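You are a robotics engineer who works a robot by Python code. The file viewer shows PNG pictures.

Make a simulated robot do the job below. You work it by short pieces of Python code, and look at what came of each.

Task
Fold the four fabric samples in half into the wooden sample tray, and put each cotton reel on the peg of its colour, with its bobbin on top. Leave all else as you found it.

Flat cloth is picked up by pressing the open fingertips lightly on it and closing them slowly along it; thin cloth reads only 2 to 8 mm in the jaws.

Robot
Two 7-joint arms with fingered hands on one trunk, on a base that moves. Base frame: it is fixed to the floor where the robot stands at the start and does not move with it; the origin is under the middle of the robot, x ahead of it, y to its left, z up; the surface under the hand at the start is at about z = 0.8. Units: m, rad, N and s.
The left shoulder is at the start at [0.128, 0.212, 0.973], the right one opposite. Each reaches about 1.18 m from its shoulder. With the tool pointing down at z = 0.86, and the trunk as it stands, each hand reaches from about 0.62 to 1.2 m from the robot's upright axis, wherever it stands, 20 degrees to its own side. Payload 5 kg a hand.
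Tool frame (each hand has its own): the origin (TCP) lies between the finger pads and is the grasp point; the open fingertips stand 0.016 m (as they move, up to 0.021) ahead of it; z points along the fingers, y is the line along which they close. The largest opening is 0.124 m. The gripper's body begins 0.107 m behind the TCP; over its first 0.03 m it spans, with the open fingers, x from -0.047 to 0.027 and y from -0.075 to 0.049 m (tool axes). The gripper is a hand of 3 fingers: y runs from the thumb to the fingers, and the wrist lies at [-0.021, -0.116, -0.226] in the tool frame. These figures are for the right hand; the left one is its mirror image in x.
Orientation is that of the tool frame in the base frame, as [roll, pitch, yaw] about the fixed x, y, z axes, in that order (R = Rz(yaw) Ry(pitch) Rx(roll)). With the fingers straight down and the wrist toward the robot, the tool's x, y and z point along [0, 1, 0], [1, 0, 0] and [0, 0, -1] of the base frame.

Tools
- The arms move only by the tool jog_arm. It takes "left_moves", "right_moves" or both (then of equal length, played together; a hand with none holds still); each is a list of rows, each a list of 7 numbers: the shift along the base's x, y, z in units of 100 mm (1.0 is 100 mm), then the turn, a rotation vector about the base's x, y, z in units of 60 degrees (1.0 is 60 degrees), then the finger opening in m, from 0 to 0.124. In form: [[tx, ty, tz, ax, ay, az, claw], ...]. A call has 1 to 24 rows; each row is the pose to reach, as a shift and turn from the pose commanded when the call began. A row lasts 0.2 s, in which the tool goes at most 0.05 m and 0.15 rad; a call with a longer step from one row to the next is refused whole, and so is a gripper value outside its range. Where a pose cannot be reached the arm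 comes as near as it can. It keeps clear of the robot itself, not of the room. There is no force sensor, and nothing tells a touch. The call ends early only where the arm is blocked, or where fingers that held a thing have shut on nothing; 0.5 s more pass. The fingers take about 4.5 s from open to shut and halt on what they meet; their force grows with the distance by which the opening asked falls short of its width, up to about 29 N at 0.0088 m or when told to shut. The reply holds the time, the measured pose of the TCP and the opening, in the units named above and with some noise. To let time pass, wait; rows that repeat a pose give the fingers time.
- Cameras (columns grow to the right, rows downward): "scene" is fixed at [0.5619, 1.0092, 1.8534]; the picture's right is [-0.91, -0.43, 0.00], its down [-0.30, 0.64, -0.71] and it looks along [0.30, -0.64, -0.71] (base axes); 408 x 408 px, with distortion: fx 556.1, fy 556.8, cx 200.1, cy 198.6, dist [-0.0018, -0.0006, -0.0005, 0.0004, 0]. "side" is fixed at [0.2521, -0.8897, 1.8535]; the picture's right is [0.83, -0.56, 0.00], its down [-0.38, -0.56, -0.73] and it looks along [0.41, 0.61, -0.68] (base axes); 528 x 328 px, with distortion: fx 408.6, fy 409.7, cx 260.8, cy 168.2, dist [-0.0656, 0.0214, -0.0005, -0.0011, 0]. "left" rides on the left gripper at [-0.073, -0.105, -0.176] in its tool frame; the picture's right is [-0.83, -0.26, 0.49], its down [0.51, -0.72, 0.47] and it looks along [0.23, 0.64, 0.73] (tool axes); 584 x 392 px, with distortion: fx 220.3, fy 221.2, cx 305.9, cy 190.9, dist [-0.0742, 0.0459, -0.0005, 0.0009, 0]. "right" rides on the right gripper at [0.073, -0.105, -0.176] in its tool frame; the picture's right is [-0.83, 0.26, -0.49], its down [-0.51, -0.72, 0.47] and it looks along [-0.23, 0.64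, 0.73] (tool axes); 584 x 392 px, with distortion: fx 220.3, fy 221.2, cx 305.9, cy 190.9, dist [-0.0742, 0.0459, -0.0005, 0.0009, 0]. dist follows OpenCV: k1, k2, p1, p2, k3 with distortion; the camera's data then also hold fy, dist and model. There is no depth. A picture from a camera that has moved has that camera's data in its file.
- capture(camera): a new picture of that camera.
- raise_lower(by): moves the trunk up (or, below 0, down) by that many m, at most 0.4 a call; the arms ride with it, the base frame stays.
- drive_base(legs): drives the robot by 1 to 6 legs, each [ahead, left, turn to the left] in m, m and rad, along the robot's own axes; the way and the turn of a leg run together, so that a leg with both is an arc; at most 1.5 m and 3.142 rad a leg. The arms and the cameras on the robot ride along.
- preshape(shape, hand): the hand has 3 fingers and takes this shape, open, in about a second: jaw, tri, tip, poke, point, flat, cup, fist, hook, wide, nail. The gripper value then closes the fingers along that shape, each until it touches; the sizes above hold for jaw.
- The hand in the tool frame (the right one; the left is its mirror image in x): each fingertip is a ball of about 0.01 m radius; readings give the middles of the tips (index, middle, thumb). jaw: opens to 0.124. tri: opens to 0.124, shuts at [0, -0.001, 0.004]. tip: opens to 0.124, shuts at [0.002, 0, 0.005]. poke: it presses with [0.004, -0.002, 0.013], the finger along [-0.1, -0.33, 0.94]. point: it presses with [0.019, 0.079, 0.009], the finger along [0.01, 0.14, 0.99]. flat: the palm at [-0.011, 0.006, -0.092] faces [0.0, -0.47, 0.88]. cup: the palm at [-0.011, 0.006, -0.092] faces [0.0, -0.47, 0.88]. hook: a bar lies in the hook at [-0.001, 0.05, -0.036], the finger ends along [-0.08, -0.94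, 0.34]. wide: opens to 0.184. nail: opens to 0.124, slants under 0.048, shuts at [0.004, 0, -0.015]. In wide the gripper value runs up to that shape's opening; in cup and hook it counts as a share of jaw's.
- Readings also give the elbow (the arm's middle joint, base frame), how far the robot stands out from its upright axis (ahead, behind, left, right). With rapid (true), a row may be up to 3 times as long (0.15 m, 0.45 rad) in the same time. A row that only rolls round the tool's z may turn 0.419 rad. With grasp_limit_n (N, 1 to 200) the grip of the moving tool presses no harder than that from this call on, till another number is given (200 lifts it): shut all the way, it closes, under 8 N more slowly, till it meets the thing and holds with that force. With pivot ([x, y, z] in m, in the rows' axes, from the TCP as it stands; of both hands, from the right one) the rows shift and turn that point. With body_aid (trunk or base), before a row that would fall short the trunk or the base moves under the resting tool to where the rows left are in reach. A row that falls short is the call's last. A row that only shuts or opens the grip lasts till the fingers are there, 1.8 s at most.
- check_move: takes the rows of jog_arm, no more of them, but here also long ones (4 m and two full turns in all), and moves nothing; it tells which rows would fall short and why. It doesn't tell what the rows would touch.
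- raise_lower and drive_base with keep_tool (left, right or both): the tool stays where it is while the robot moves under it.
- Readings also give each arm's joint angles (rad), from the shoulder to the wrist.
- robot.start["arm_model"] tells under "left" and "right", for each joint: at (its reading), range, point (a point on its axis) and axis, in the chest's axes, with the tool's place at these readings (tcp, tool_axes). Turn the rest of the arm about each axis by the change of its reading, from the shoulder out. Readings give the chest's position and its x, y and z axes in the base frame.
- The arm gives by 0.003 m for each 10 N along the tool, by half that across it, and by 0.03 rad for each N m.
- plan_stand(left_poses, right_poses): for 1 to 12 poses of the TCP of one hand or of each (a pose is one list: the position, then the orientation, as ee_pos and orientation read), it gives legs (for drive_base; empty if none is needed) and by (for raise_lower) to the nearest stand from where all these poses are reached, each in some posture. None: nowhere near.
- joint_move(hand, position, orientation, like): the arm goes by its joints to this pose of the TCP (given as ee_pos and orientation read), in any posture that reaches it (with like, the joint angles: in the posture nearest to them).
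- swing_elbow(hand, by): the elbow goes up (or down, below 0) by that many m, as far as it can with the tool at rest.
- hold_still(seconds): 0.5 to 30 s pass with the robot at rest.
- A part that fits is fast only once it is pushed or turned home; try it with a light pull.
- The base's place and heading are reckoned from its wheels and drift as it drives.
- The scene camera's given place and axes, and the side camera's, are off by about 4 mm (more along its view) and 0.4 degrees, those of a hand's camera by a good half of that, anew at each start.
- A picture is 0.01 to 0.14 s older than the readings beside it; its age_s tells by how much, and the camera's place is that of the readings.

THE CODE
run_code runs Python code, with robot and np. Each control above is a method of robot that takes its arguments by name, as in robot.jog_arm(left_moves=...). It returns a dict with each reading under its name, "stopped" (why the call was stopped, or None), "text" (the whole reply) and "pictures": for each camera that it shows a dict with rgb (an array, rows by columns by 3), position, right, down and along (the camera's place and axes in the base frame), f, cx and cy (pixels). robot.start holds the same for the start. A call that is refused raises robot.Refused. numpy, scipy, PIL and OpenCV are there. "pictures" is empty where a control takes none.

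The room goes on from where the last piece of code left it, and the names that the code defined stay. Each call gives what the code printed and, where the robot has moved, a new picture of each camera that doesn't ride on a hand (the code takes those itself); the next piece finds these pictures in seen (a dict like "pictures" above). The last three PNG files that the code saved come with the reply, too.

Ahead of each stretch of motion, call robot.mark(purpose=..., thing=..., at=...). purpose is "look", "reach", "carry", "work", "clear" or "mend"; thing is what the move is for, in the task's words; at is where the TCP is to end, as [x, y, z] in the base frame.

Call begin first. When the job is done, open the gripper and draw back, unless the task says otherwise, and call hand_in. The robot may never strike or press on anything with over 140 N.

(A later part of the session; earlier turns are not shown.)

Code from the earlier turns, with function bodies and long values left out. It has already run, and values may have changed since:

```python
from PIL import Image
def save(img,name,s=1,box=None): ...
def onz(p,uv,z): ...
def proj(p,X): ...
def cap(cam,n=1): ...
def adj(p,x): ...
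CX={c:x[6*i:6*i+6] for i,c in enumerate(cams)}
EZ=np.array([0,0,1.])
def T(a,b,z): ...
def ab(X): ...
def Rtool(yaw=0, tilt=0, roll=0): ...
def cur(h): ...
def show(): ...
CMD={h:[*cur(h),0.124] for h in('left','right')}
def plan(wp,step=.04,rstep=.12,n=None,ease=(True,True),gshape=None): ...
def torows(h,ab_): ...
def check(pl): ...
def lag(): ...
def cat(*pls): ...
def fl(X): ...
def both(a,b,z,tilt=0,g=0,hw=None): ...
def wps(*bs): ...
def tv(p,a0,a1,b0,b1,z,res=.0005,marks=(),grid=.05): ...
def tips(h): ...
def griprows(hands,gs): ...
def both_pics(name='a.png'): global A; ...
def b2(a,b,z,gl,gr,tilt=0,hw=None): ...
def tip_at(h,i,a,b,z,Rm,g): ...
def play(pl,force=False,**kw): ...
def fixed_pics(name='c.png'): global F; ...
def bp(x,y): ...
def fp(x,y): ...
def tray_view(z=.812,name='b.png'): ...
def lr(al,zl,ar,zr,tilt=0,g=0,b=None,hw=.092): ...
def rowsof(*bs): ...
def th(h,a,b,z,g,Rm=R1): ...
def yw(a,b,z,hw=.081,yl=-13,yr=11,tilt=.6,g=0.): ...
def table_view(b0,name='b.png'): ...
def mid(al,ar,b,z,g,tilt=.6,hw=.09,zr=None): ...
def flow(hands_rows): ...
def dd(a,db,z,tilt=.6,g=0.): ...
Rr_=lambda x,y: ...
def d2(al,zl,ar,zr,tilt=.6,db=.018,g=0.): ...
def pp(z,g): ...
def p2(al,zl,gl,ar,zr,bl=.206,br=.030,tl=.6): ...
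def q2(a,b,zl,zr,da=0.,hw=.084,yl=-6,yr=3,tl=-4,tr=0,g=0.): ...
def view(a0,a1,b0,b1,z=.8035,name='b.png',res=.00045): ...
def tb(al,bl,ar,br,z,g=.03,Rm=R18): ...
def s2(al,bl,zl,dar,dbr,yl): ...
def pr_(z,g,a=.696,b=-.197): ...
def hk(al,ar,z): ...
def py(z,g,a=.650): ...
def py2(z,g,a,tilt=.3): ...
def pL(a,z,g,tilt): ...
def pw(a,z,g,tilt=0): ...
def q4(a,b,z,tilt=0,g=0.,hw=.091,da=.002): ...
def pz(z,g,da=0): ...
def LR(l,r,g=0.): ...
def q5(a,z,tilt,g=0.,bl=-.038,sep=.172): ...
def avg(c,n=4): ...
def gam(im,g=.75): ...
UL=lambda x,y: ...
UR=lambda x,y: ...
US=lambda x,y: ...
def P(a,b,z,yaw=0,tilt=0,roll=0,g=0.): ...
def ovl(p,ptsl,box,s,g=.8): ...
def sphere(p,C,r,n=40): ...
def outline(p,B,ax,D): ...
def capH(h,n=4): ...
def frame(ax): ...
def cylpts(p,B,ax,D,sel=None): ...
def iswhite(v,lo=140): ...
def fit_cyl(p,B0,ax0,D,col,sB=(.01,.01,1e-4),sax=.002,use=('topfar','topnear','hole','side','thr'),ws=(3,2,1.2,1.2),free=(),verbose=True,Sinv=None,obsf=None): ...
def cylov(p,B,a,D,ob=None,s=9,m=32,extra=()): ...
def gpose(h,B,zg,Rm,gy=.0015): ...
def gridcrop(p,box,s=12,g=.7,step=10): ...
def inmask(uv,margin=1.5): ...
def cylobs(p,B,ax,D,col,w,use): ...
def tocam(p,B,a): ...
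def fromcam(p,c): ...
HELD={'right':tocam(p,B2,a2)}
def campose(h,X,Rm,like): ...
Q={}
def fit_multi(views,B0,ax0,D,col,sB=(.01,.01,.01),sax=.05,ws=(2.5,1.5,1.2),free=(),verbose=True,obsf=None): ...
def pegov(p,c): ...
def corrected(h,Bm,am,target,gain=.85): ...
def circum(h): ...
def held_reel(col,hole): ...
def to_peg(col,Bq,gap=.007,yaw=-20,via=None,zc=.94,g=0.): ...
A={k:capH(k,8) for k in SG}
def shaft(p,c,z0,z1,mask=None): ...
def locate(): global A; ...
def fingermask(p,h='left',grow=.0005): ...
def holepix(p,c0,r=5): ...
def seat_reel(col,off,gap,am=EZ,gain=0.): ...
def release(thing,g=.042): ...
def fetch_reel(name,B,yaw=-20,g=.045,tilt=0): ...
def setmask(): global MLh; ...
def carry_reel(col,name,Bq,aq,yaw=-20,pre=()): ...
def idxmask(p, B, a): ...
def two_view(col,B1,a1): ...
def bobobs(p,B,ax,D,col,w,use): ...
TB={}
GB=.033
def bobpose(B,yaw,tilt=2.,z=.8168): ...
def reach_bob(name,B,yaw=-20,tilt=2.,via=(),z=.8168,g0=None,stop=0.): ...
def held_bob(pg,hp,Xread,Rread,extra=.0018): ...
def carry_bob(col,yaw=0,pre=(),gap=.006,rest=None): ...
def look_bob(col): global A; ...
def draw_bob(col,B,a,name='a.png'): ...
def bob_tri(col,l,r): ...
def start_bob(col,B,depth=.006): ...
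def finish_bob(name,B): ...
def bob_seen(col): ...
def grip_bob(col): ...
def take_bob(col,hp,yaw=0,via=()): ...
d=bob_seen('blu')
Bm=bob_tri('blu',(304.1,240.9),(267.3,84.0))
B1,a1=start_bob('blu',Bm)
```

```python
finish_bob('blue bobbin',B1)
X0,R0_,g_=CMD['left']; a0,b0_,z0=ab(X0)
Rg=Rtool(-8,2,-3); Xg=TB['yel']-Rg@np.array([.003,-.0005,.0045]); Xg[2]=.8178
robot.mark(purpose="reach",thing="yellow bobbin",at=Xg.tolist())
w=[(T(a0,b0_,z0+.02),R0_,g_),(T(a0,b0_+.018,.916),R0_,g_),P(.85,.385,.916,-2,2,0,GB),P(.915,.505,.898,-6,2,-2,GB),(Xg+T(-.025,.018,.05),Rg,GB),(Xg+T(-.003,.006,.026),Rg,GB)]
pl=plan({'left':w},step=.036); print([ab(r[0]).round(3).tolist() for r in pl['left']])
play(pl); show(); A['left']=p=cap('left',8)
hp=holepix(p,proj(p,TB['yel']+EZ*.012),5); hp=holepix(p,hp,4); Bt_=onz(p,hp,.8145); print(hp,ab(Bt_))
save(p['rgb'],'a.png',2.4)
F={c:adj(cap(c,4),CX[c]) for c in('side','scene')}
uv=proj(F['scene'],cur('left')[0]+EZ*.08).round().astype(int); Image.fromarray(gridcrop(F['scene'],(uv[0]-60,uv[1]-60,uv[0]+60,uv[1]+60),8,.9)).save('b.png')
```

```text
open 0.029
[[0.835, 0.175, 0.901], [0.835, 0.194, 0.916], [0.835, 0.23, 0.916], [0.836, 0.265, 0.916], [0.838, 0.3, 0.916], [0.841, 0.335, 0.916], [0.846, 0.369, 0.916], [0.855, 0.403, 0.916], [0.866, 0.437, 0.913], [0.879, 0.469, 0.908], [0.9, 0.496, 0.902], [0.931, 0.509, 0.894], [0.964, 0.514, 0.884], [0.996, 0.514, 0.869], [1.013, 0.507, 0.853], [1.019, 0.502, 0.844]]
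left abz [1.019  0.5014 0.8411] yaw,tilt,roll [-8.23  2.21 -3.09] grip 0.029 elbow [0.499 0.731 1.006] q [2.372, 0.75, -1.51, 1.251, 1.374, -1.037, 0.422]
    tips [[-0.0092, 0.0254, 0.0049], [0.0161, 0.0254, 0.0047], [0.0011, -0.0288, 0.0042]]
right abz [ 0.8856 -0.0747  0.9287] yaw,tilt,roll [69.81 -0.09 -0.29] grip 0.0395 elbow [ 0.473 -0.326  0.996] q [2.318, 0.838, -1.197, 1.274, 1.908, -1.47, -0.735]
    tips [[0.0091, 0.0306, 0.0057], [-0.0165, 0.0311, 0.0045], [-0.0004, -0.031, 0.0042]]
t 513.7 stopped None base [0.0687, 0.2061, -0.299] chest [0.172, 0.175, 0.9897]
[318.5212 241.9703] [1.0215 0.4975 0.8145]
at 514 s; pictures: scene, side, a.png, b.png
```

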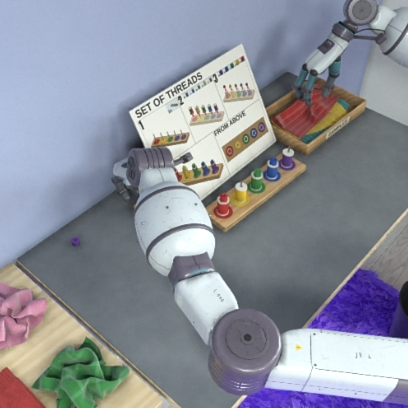

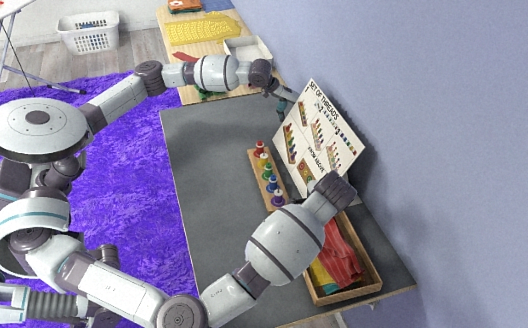

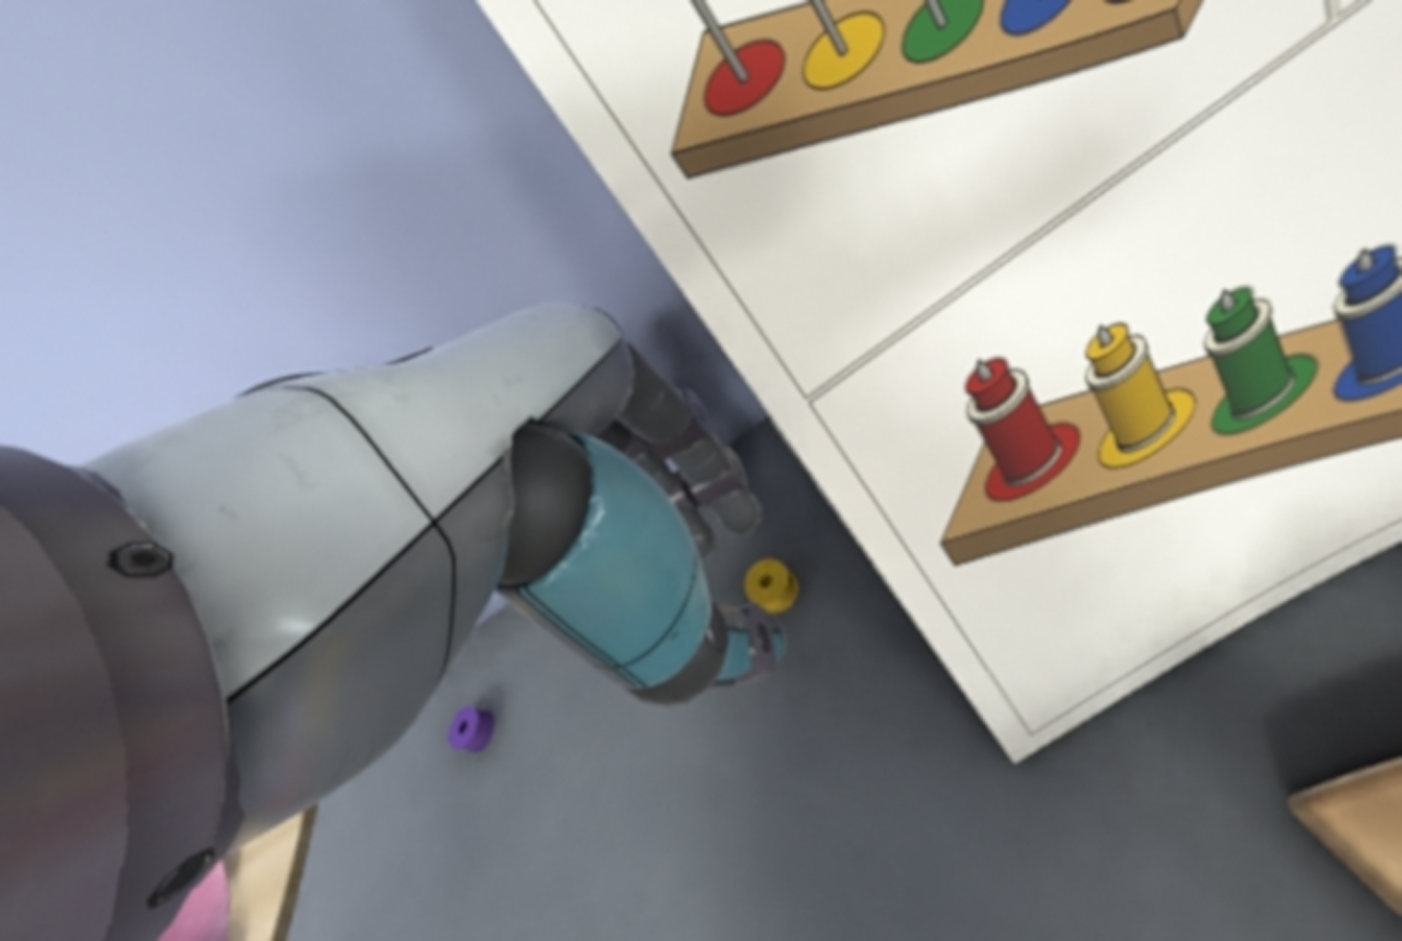

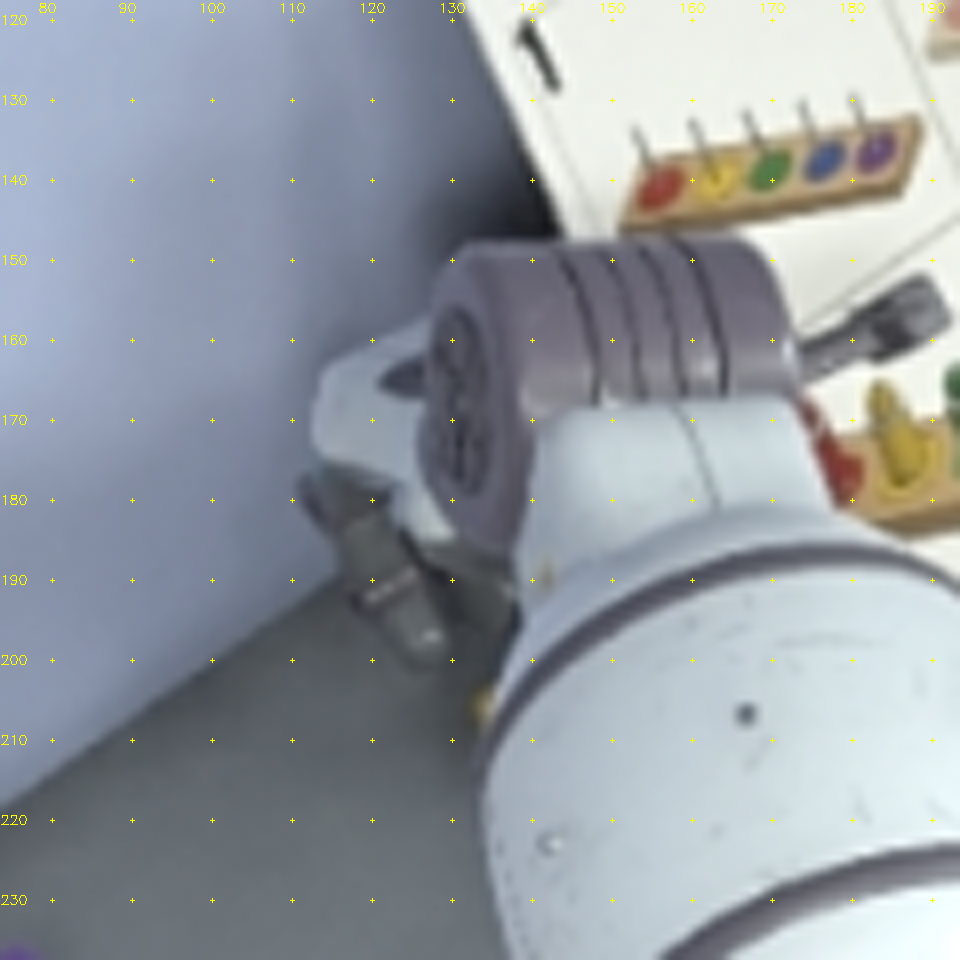

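```python
TB['yel']=T(1.0227,.4987,.8025); Xg=TB['yel']-Rg@np.array([.003,-.0005,.0045]); Xg[2]=.8178
play({'left':[(Xg+T(-.001,.002,.017),Rg,GB),(Xg+T(0,0,.007),Rg,GB),(Xg+EZ*.0015,Rg,GB),(Xg,Rg,GB)]}); show()
A['left']=cap('left',8); d=bob_seen('yel')
Image.fromarray(gridcrop(A['left'],(275,200,345,270),8)).save('b.png')
if abs(d[0]-.002)<.003 and abs(d[1]+.001)<.004: p=grip_bob('yel')
```

```text
left abz [1.0218 0.496  0.8178] yaw,tilt,roll [-8.23  2.1  -3.09] grip 0.0304 elbow [0.502 0.728 0.994] q [2.34, 0.742, -1.508, 1.248, 1.353, -1.014, 0.433]
    tips [[-0.0092, 0.0254, 0.0049], [0.0161, 0.0254, 0.0047], [0.0001, -0.0286, 0.004]]
right abz [ 0.8849 -0.0745  0.9289] yaw,tilt,roll [69.81 -0.09 -0.29] grip 0.0395 elbow [ 0.473 -0.326  0.996] q [2.318, 0.838, -1.197, 1.274, 1.908, -1.47, -0.735]
    tips [[0.0091, 0.0306, 0.0057], [-0.0165, 0.0311, 0.0045], [-0.0004, -0.031, 0.0042]]
t 515.0 stopped None base [0.0687, 0.2061, -0.299] chest [0.1711, 0.1751, 0.9898]
hole px [305.6887 238.5308] top hole [1.0213 0.4974 0.8145] in tool [ 0.0014 -0.0008  0.0032]
left abz [1.0218 0.4955 0.8175] yaw,tilt,roll [-8.23  2.21 -3.09] grip 0.0084 elbow [0.502 0.728 0.994] q [2.339, 0.742, -1.508, 1.25, 1.353, -1.014, 0.435]
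    tips [[-0.0087, 0.0101, 0.0056], [0.0163, 0.0132, 0.0049], [-0.0007, -0.0202, 0.0039]]
right abz [ 0.8849 -0.0746  0.929 ] yaw,tilt,roll [69.81 -0.09 -0.29] grip 0.0395 elbow [ 0.473 -0.326  0.996] q [2.318, 0.838, -1.197, 1.274, 1.908, -1.47, -0.735]
    tips [[0.0091, 0.0306, 0.0057], [-0.0165, 0.0311, 0.0045], [-0.0004, -0.031, 0.0042]]
t 516.6 stopped None base [0.0687, 0.2061, -0.299] chest [0.1712, 0.175, 0.9898]
(array([ 0.0055, -0.0023]), np.float64(0.018910191298785753))
at 517 s; pictures: scene, side, b.png, a.png
```

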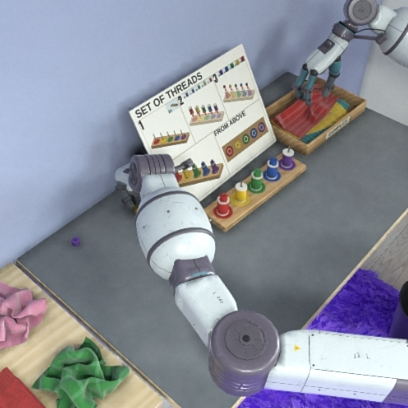

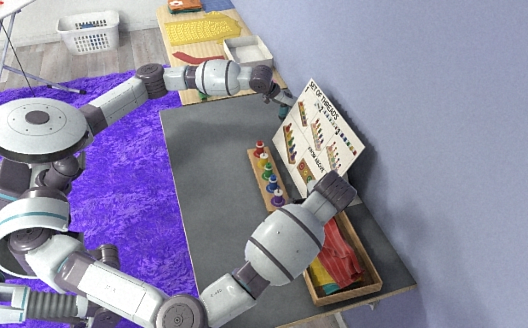

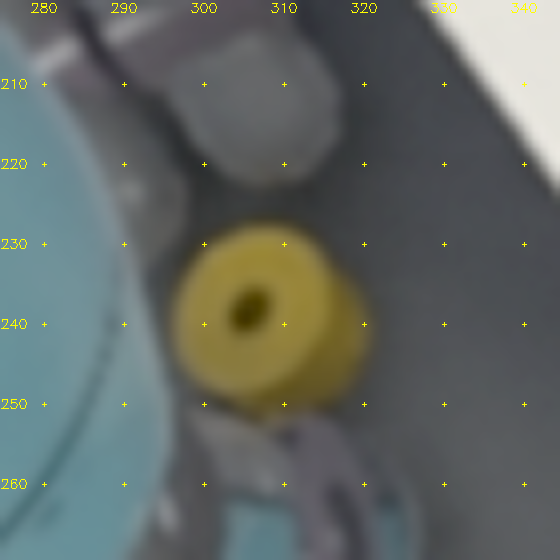

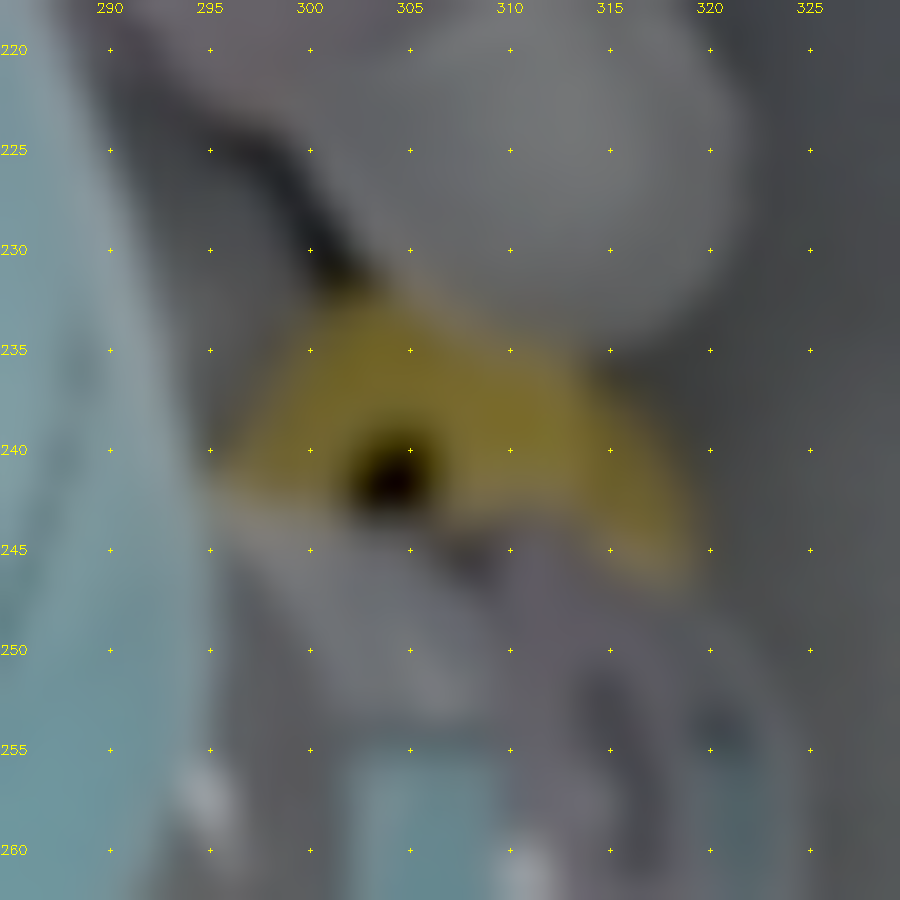

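```python
Rk=CMD['left'][1]
B1,a1=take_bob('yel',(304.2,241.6),via=[(T(.99,.508,.868),Rk,0),(T(.912,.503,.90),Rk,0)])
```

```text
top in tool [ 0.0047 -0.0022  0.0047] tips circle [ 0.0055 -0.0023]
[[1.023, 0.496, 0.833], [1.012, 0.501, 0.855], [0.984, 0.509, 0.871], [0.954, 0.509, 0.885], [0.922, 0.506, 0.896], [0.895, 0.491, 0.907], [0.878, 0.463, 0.915], [0.865, 0.433, 0.92], [0.854, 0.401, 0.92], [0.846, 0.369, 0.92], [0.841, 0.336, 0.919], [0.84, 0.313, 0.914], [0.841, 0.302, 0.91]]
left abz [0.8405 0.3017 0.9074] yaw,tilt,roll [ 0.08  1.98 -2.98] grip 0.0088 elbow [0.502 0.715 1.061] q [2.494, 0.71, -1.518, 1.834, 1.166, -1.377, 1.176]
    tips [[-0.0087, 0.0101, 0.0056], [0.0163, 0.0132, 0.0049], [-0.0007, -0.0202, 0.0039]]
right abz [ 0.8851 -0.0745  0.929 ] yaw,tilt,roll [69.81 -0.09 -0.29] grip 0.0395 elbow [ 0.472 -0.326  1.   ] q [2.307, 0.838, -1.201, 1.272, 1.908, -1.463, -0.74]
    tips [[0.0091, 0.0306, 0.0057], [-0.0165, 0.0311, 0.0045], [-0.0004, -0.031, 0.0042]]
t 519.6 stopped None base [0.0687, 0.206, -0.299] chest [0.1701, 0.1754, 0.9953]
(array([ 0.0055, -0.0023]), np.float64(0.018910191298785753))
board fit [('red', 34), ('yel', 45), ('grn', 40), ('blu', 47), ('pur', 51)] rms px 0.194 dpos abz [ 0.0052 -0.0017  0.0022] drot [-0.31  0.16 -0.11] bias -0.11
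board fit [('red', 19), ('yel', 19), ('grn', 19), ('blu', 25), ('pur', 51)] rms px 0.126 dpos abz [-0.     -0.     -0.0001] drot [-0.02  0.    0.04] bias -0.0
left alone: foot - tip [-0.     -0.0002  0.0047]
at 520 s; pictures: scene, side, a.png
```

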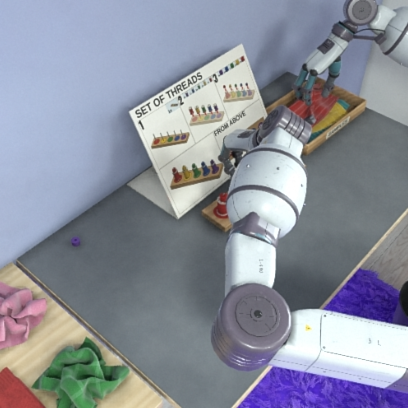

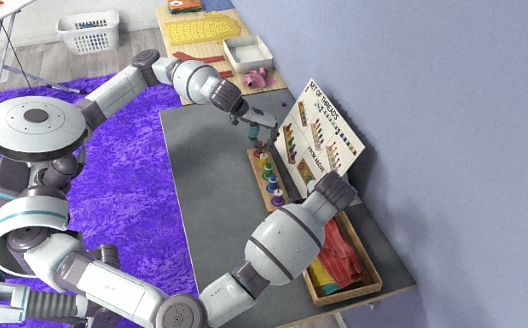

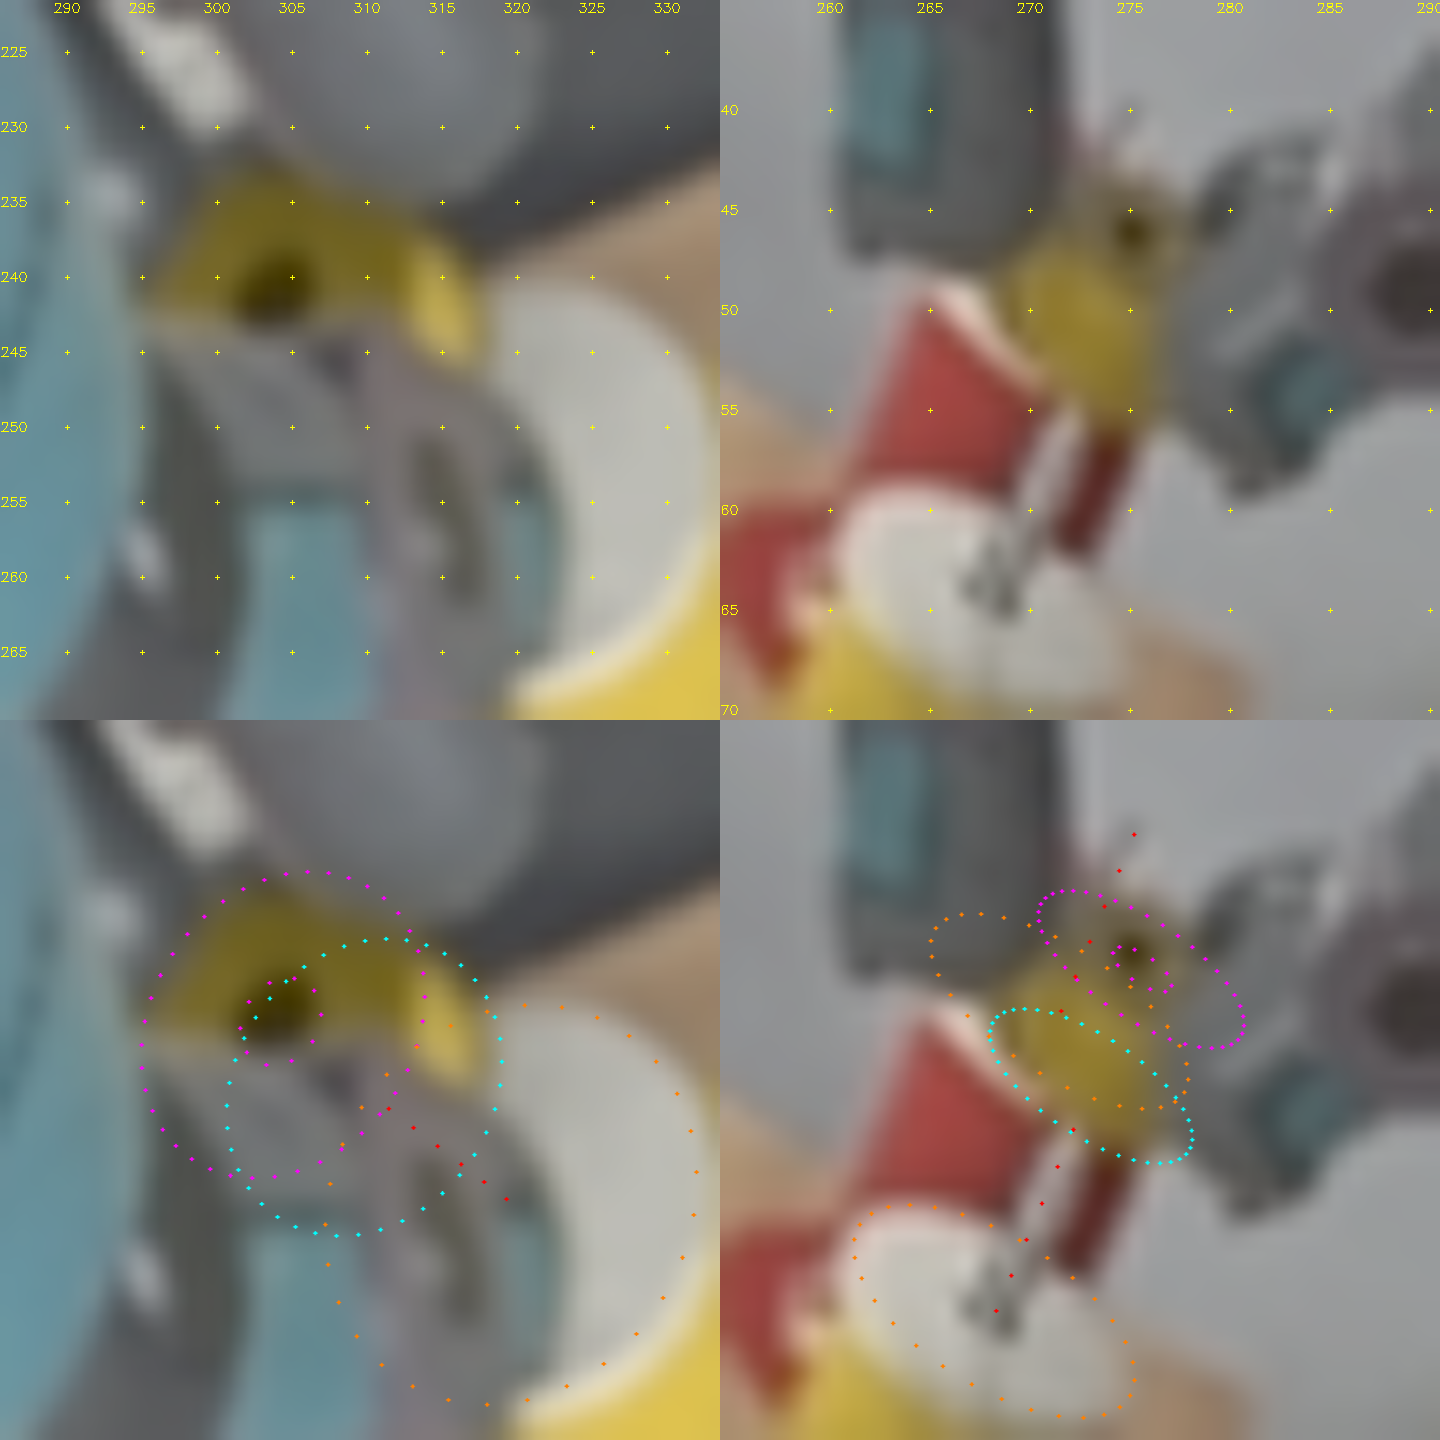

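```python
Bm=bob_tri('yel',(303.9,241.2),(275.3,46.4)); HELD['left']=tocam(Q['left'],Bm,EZ)
B1,a1=start_bob('yel',Bm+T(.0002,.0005,0))
```

```text
foot - tip [-0.0006 -0.0006  0.0058] [array([0.3, 0.4]), array([ 0.2, -0. ])]
left abz [0.841  0.3018 0.8962] yaw,tilt,roll [ 0.02  1.98 -3.09] grip 0.0088 elbow [0.502 0.718 1.054] q [2.478, 0.714, -1.522, 1.841, 1.152, -1.368, 1.182]
    tips [[-0.0087, 0.0101, 0.0056], [0.0163, 0.0132, 0.0049], [-0.0007, -0.0202, 0.0039]]
right abz [ 0.8853 -0.0745  0.9286] yaw,tilt,roll [69.81 -0.09 -0.29] grip 0.0395 elbow [ 0.472 -0.326  1.   ] q [2.307, 0.838, -1.201, 1.274, 1.908, -1.463, -0.74]
    tips [[0.0091, 0.0306, 0.0057], [-0.0165, 0.0311, 0.0045], [-0.0004, -0.031, 0.0042]]
t 521.6 stopped None base [0.0687, 0.2061, -0.299] chest [0.1703, 0.1753, 0.9952]
(array([ 0.0055, -0.0023]), np.float64(0.018910191298785753))
board fit [('red', 31), ('yel', 43), ('grn', 42), ('blu', 47), ('pur', 50)] rms px 0.118 dpos abz [ 0.0058 -0.0017  0.0029] drot [-0.25  0.37 -0.1 ] bias -0.11
board fit [('red', 19), ('yel', 19), ('grn', 20), ('blu', 25), ('pur', 51)] rms px 0.106 dpos abz [-0.0001 -0.      0.0001] drot [-0.02  0.02  0.03] bias -0.03
left alone: foot - tip [ 0.0001 -0.0001 -0.0051]
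at 522 s; pictures: scene, side, a.png
```

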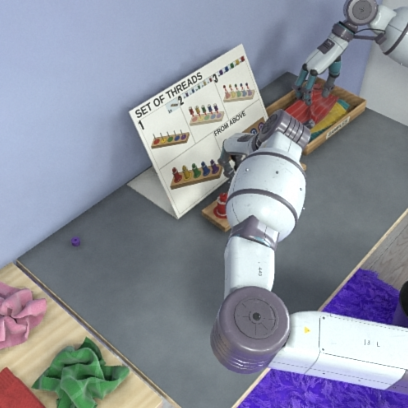

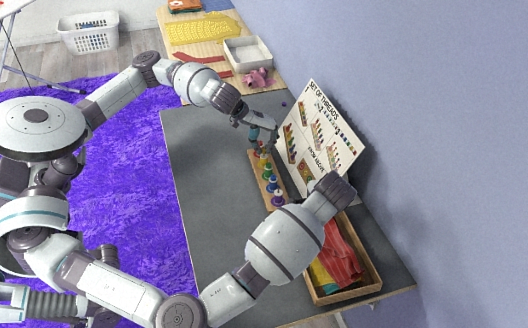

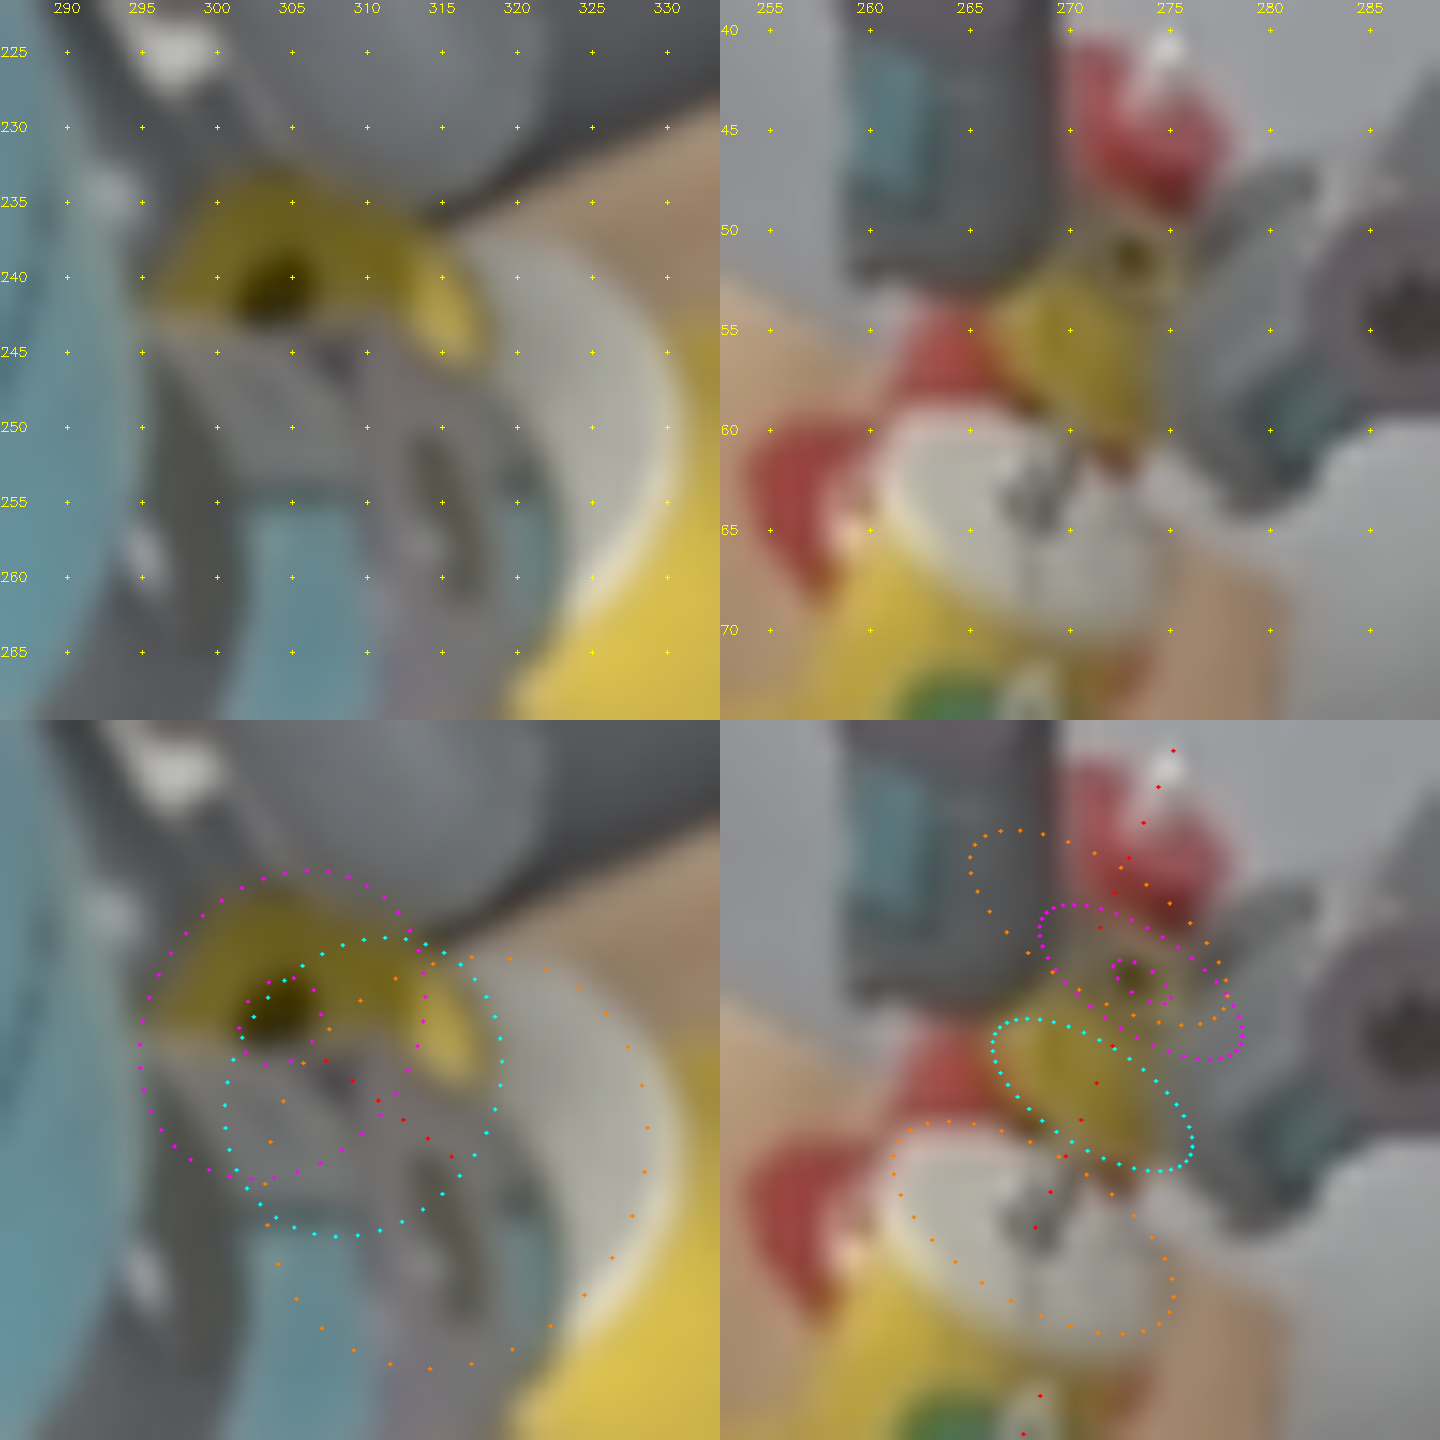

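```python
finish_bob('yellow bobbin',B1)
X0,R0_,g_=CMD['left']; a0,b0_,z0=ab(X0); gp=.029
TB['pur']=T(1.0506,.6797,.8025)
Rg=Rtool(25,2.5,0); Xg=TB['pur']-Rg@np.array([.003,.0005,.0045]); Xg[2]=.8178
robot.mark(purpose="reach",thing="purple bobbin",at=Xg.tolist())
w=[(T(a0,b0_,z0+.02),R0_,g_),(T(a0,b0_+.018,.916),R0_,g_),P(.848,.40,.916,3,2,-2,gp),P(.93,.56,.90,14,2.3,-1,gp),(Xg+T(-.03,-.025,.05),Rtool(24,2.5),gp),(Xg+T(-.004,-.002,.024),Rg,gp)]
pl=plan({'left':w},step=.038); print([ab(r[0]).round(3).tolist() for r in pl['left']])
play(pl); show(); A['left']=p=cap('left',8)
hp=holepix(p,proj(p,TB['pur']+EZ*.012),5); hp=holepix(p,hp,4); Bt_=onz(p,hp,.8145); print(hp,ab(Bt_))
save(p['rgb'],'a.png',2.4)
F={c:adj(cap(c,4),CX[c]) for c in('side','scene')}
uv=proj(F['scene'],cur('left')[0]+EZ*.05).round().astype(int); Image.fromarray(gridcrop(F['scene'],(max(0,uv[0]-60),uv[1]-60,max(0,uv[0]-60)+120,uv[1]+60),8,.9)).save('b.png')
```

```text
open 0.0304
[[0.841, 0.302, 0.9], [0.841, 0.323, 0.916], [0.843, 0.359, 0.916], [0.847, 0.395, 0.916], [0.857, 0.43, 0.915], [0.87, 0.463, 0.913], [0.887, 0.495, 0.91], [0.906, 0.526, 0.906], [0.927, 0.555, 0.901], [0.949, 0.583, 0.895], [0.974, 0.608, 0.888], [1.0, 0.632, 0.878], [1.025, 0.655, 0.865], [1.04, 0.669, 0.85], [1.047, 0.675, 0.842]]
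left abz [1.0469 0.6751 0.8399] yaw,tilt,roll [25.12  2.38  0.11] grip 0.0266 elbow [0.494 0.735 1.017] q [2.386, 0.761, -1.562, 1.058, 1.112, -1.164, 0.81]
    tips [[-0.0094, 0.024, 0.0058], [0.0158, 0.0245, 0.0051], [-0.0002, -0.0256, 0.0042]]
right abz [ 0.8853 -0.0745  0.9287] yaw,tilt,roll [69.81 -0.09 -0.29] grip 0.0395 elbow [ 0.472 -0.326  1.   ] q [2.307, 0.838, -1.201, 1.274, 1.908, -1.463, -0.74]
    tips [[0.0091, 0.0306, 0.0057], [-0.0165, 0.0311, 0.0045], [-0.0004, -0.031, 0.0042]]
t 527.6 stopped None base [0.0687, 0.206, -0.299] chest [0.1702, 0.1753, 0.9956]
[315.2092 242.2203] [1.0502 0.6784 0.8145]
at 528 s; pictures: scene, side, a.png, b.png
```

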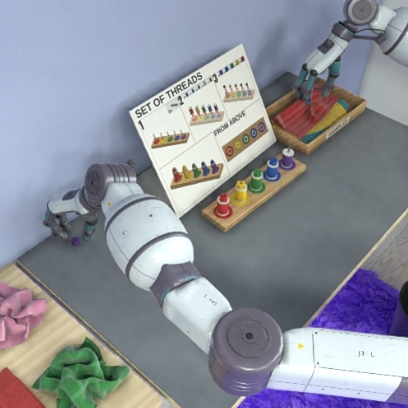

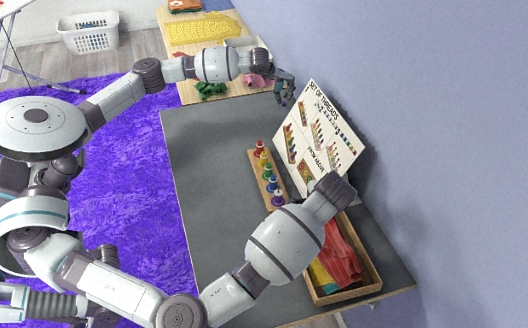

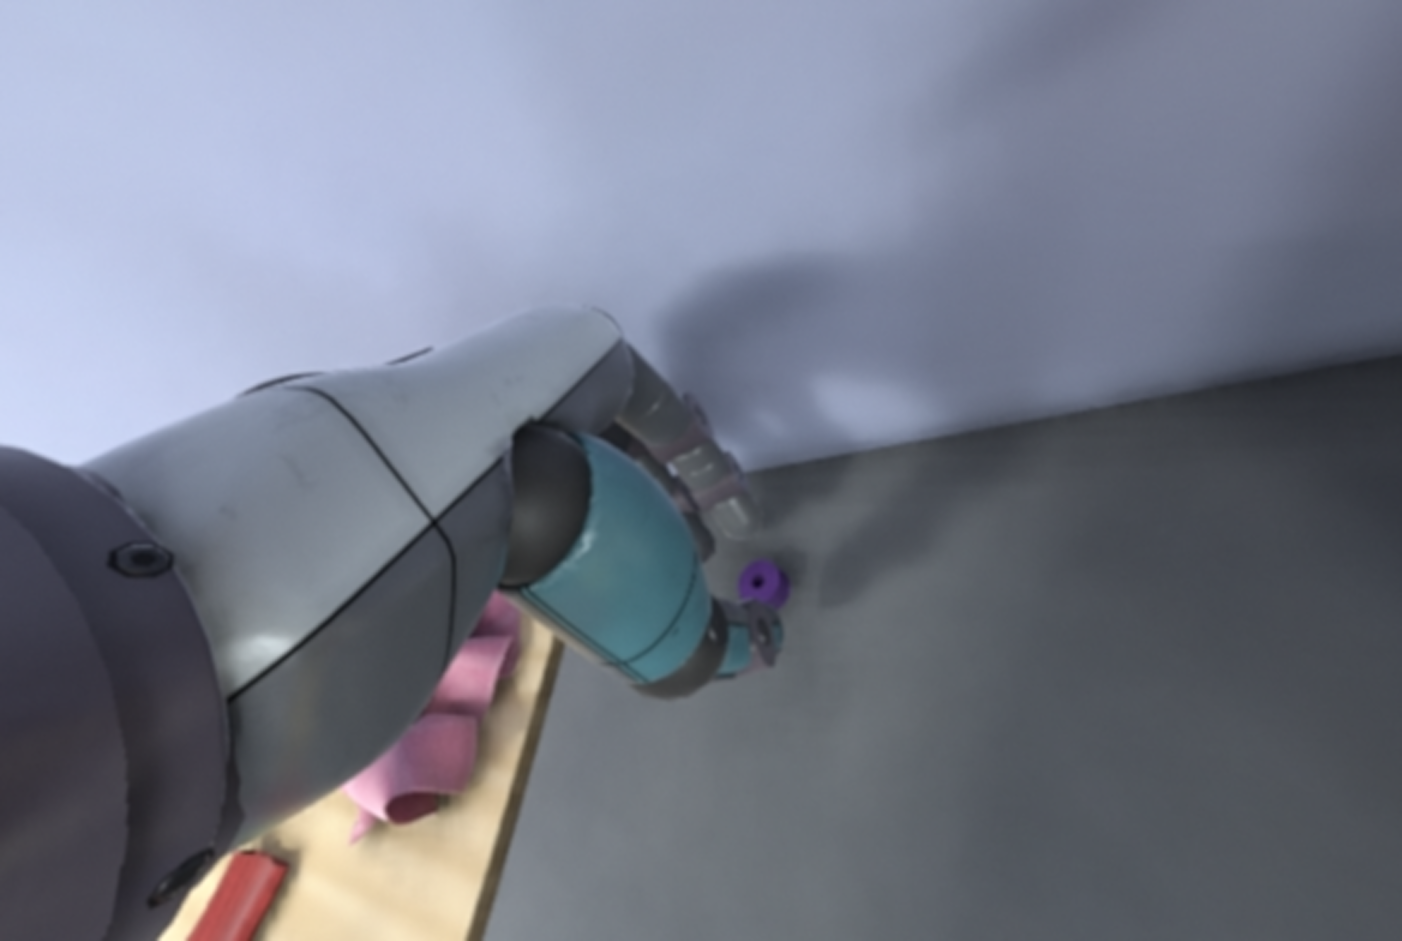

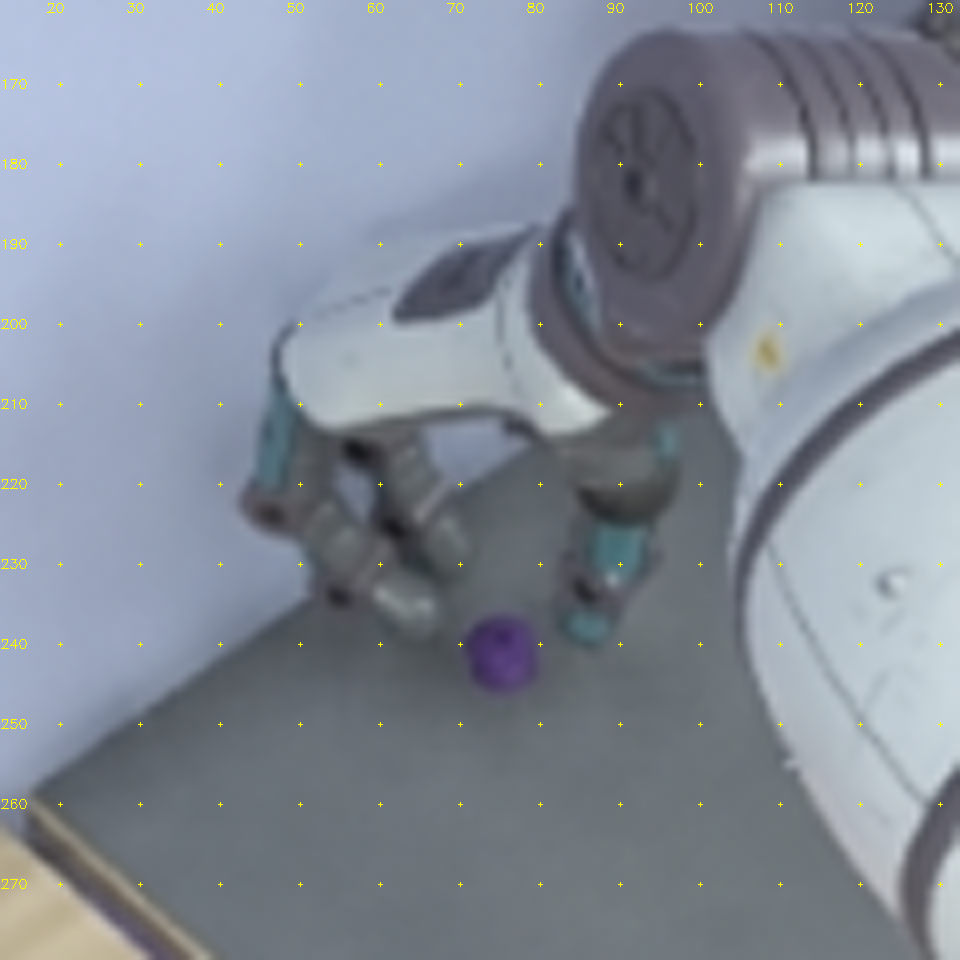

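```python
TB['pur']=T(1.0510,.6799,.8025); Xg=TB['pur']-Rg@np.array([.003,0.,.0045]); Xg[2]=.8178
play({'left':[(Xg+T(-.001,0,.016),Rg,gp),(Xg+T(0,0,.007),Rg,gp),(Xg+EZ*.0015,Rg,gp),(Xg,Rg,gp)]}); show()
A['left']=cap('left',8); d=bob_seen('pur')
Image.fromarray(gridcrop(A['left'],(275,200,345,270),8)).save('b.png')
if abs(d[0]-.002)<.003 and abs(d[1]+.001)<.004: p=grip_bob('pur')
```

```text
left abz [1.0513 0.6767 0.8177] yaw,tilt,roll [25.   2.5  0. ] grip 0.0266 elbow [0.497 0.732 1.006] q [2.354, 0.754, -1.557, 1.042, 1.1, -1.136, 0.813]
    tips [[-0.0094, 0.024, 0.0058], [0.0158, 0.0245, 0.0051], [-0.0002, -0.0256, 0.0042]]
right abz [ 0.885  -0.0747  0.929 ] yaw,tilt,roll [69.81 -0.09 -0.29] grip 0.0395 elbow [ 0.472 -0.326  1.   ] q [2.307, 0.838, -1.201, 1.274, 1.908, -1.463, -0.74]
    tips [[0.0091, 0.0306, 0.0057], [-0.0165, 0.0311, 0.0045], [-0.0004, -0.031, 0.0042]]
t 528.8 stopped None base [0.0687, 0.2061, -0.299] chest [0.1698, 0.1753, 0.9956]
hole px [305.8736 238.7456] top hole [1.0502 0.6779 0.8145] in tool [ 0.0015 -0.0006  0.0032]
left abz [1.0513 0.6765 0.8175] yaw,tilt,roll [25.   2.5  0. ] grip 0.0091 elbow [0.497 0.732 1.006] q [2.354, 0.756, -1.557, 1.044, 1.1, -1.136, 0.815]
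    tips [[-0.008, 0.0116, 0.0048], [0.0166, 0.0142, 0.0049], [0.0004, -0.0177, 0.0044]]
right abz [ 0.8851 -0.0747  0.9288] yaw,tilt,roll [69.81 -0.09 -0.29] grip 0.0395 elbow [ 0.472 -0.326  1.   ] q [2.307, 0.838, -1.201, 1.274, 1.908, -1.463, -0.74]
    tips [[0.0091, 0.0306, 0.0057], [-0.0165, 0.0311, 0.0045], [-0.0004, -0.031, 0.0042]]
t 530.2 stopped None base [0.0687, 0.2061, -0.299] chest [0.1699, 0.1752, 0.9956]
(array([ 0.0057, -0.0003]), np.float64(0.018162837515697052))
at 530 s; pictures: scene, side, b.png, a.png
```

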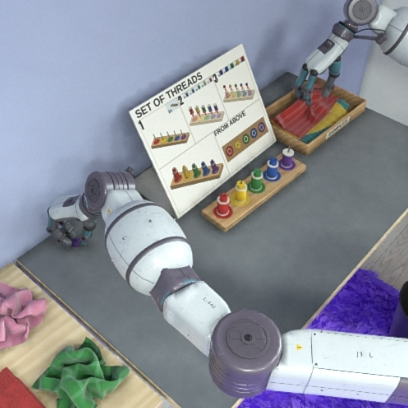

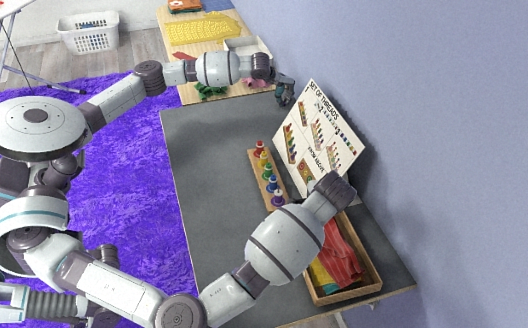

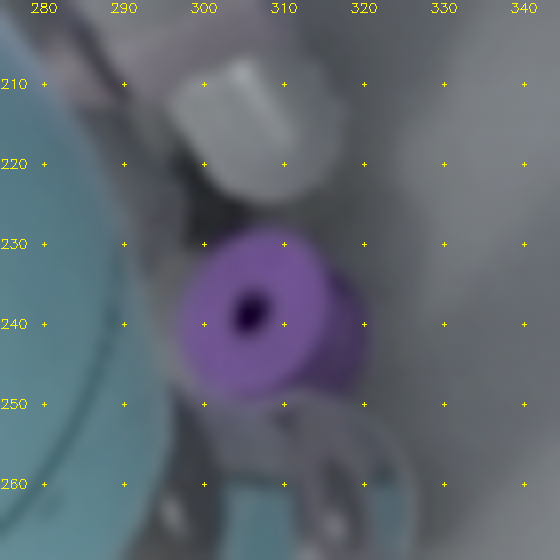

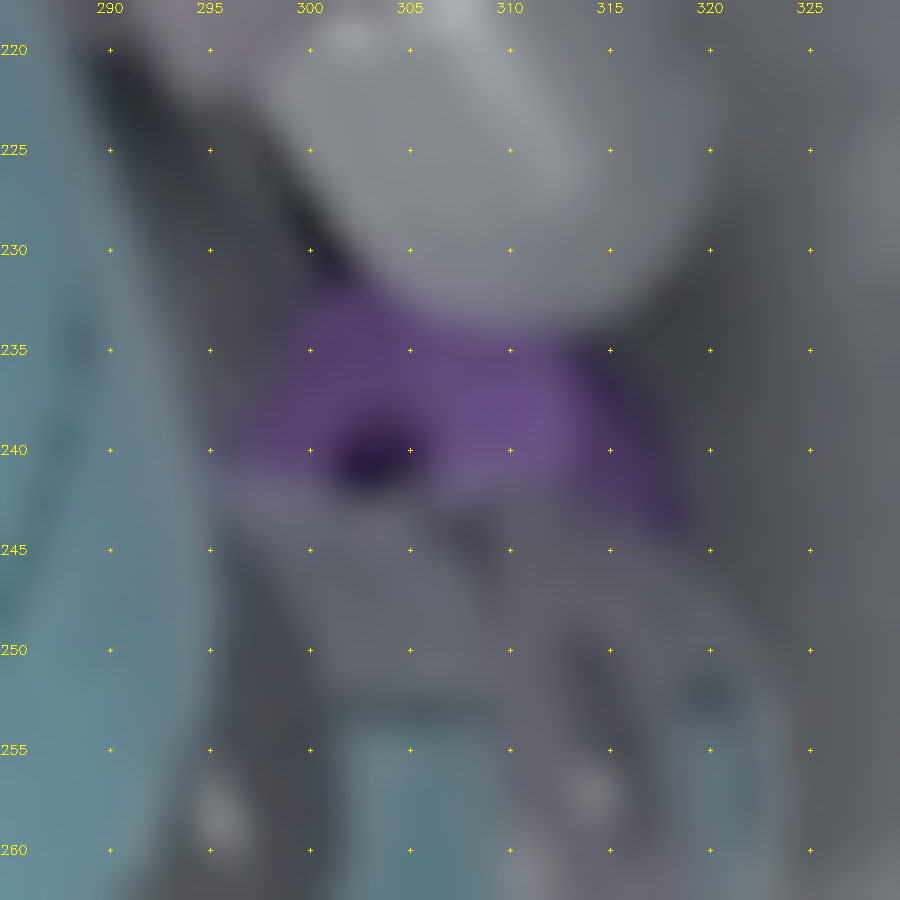

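```python
import inspect
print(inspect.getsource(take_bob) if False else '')
Rk=CMD['left'][1]
B1,a1=take_bob('pur',(303.4,240.7),yaw=0,via=[(T(1.015,.645,.872),Rk,0),(T(.92,.54,.905),Rtool(14,2.5),0)])
print(B1,a1)
```

```text
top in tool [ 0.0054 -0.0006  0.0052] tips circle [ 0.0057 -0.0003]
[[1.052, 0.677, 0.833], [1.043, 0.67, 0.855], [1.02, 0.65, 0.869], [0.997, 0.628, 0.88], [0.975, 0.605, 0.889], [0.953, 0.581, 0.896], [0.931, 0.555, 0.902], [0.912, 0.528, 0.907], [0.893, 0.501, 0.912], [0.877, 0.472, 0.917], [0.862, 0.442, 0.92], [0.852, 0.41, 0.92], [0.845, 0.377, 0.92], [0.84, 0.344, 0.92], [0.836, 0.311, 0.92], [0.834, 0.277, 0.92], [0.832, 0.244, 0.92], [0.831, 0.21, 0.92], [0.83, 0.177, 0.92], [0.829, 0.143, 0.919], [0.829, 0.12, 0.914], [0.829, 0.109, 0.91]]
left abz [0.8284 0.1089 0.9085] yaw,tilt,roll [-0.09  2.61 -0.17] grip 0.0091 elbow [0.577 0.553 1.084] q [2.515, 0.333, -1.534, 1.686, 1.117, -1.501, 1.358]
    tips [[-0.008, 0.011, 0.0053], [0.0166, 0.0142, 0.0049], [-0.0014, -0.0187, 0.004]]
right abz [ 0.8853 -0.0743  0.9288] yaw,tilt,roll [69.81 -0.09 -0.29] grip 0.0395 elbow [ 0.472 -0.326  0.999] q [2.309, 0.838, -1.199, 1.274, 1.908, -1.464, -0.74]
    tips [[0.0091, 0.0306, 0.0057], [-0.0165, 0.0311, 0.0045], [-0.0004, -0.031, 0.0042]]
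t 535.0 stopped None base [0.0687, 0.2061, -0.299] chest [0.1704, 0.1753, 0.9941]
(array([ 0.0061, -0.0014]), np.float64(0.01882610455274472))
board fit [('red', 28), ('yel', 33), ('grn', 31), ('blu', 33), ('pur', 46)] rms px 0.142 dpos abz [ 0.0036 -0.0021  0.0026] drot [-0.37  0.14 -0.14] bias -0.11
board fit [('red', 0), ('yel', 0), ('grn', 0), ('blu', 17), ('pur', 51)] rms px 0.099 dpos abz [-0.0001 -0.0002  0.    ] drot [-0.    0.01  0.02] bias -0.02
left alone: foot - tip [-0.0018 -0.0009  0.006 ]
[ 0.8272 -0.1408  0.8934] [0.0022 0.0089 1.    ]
at 535 s; pictures: scene, side, a.png
```

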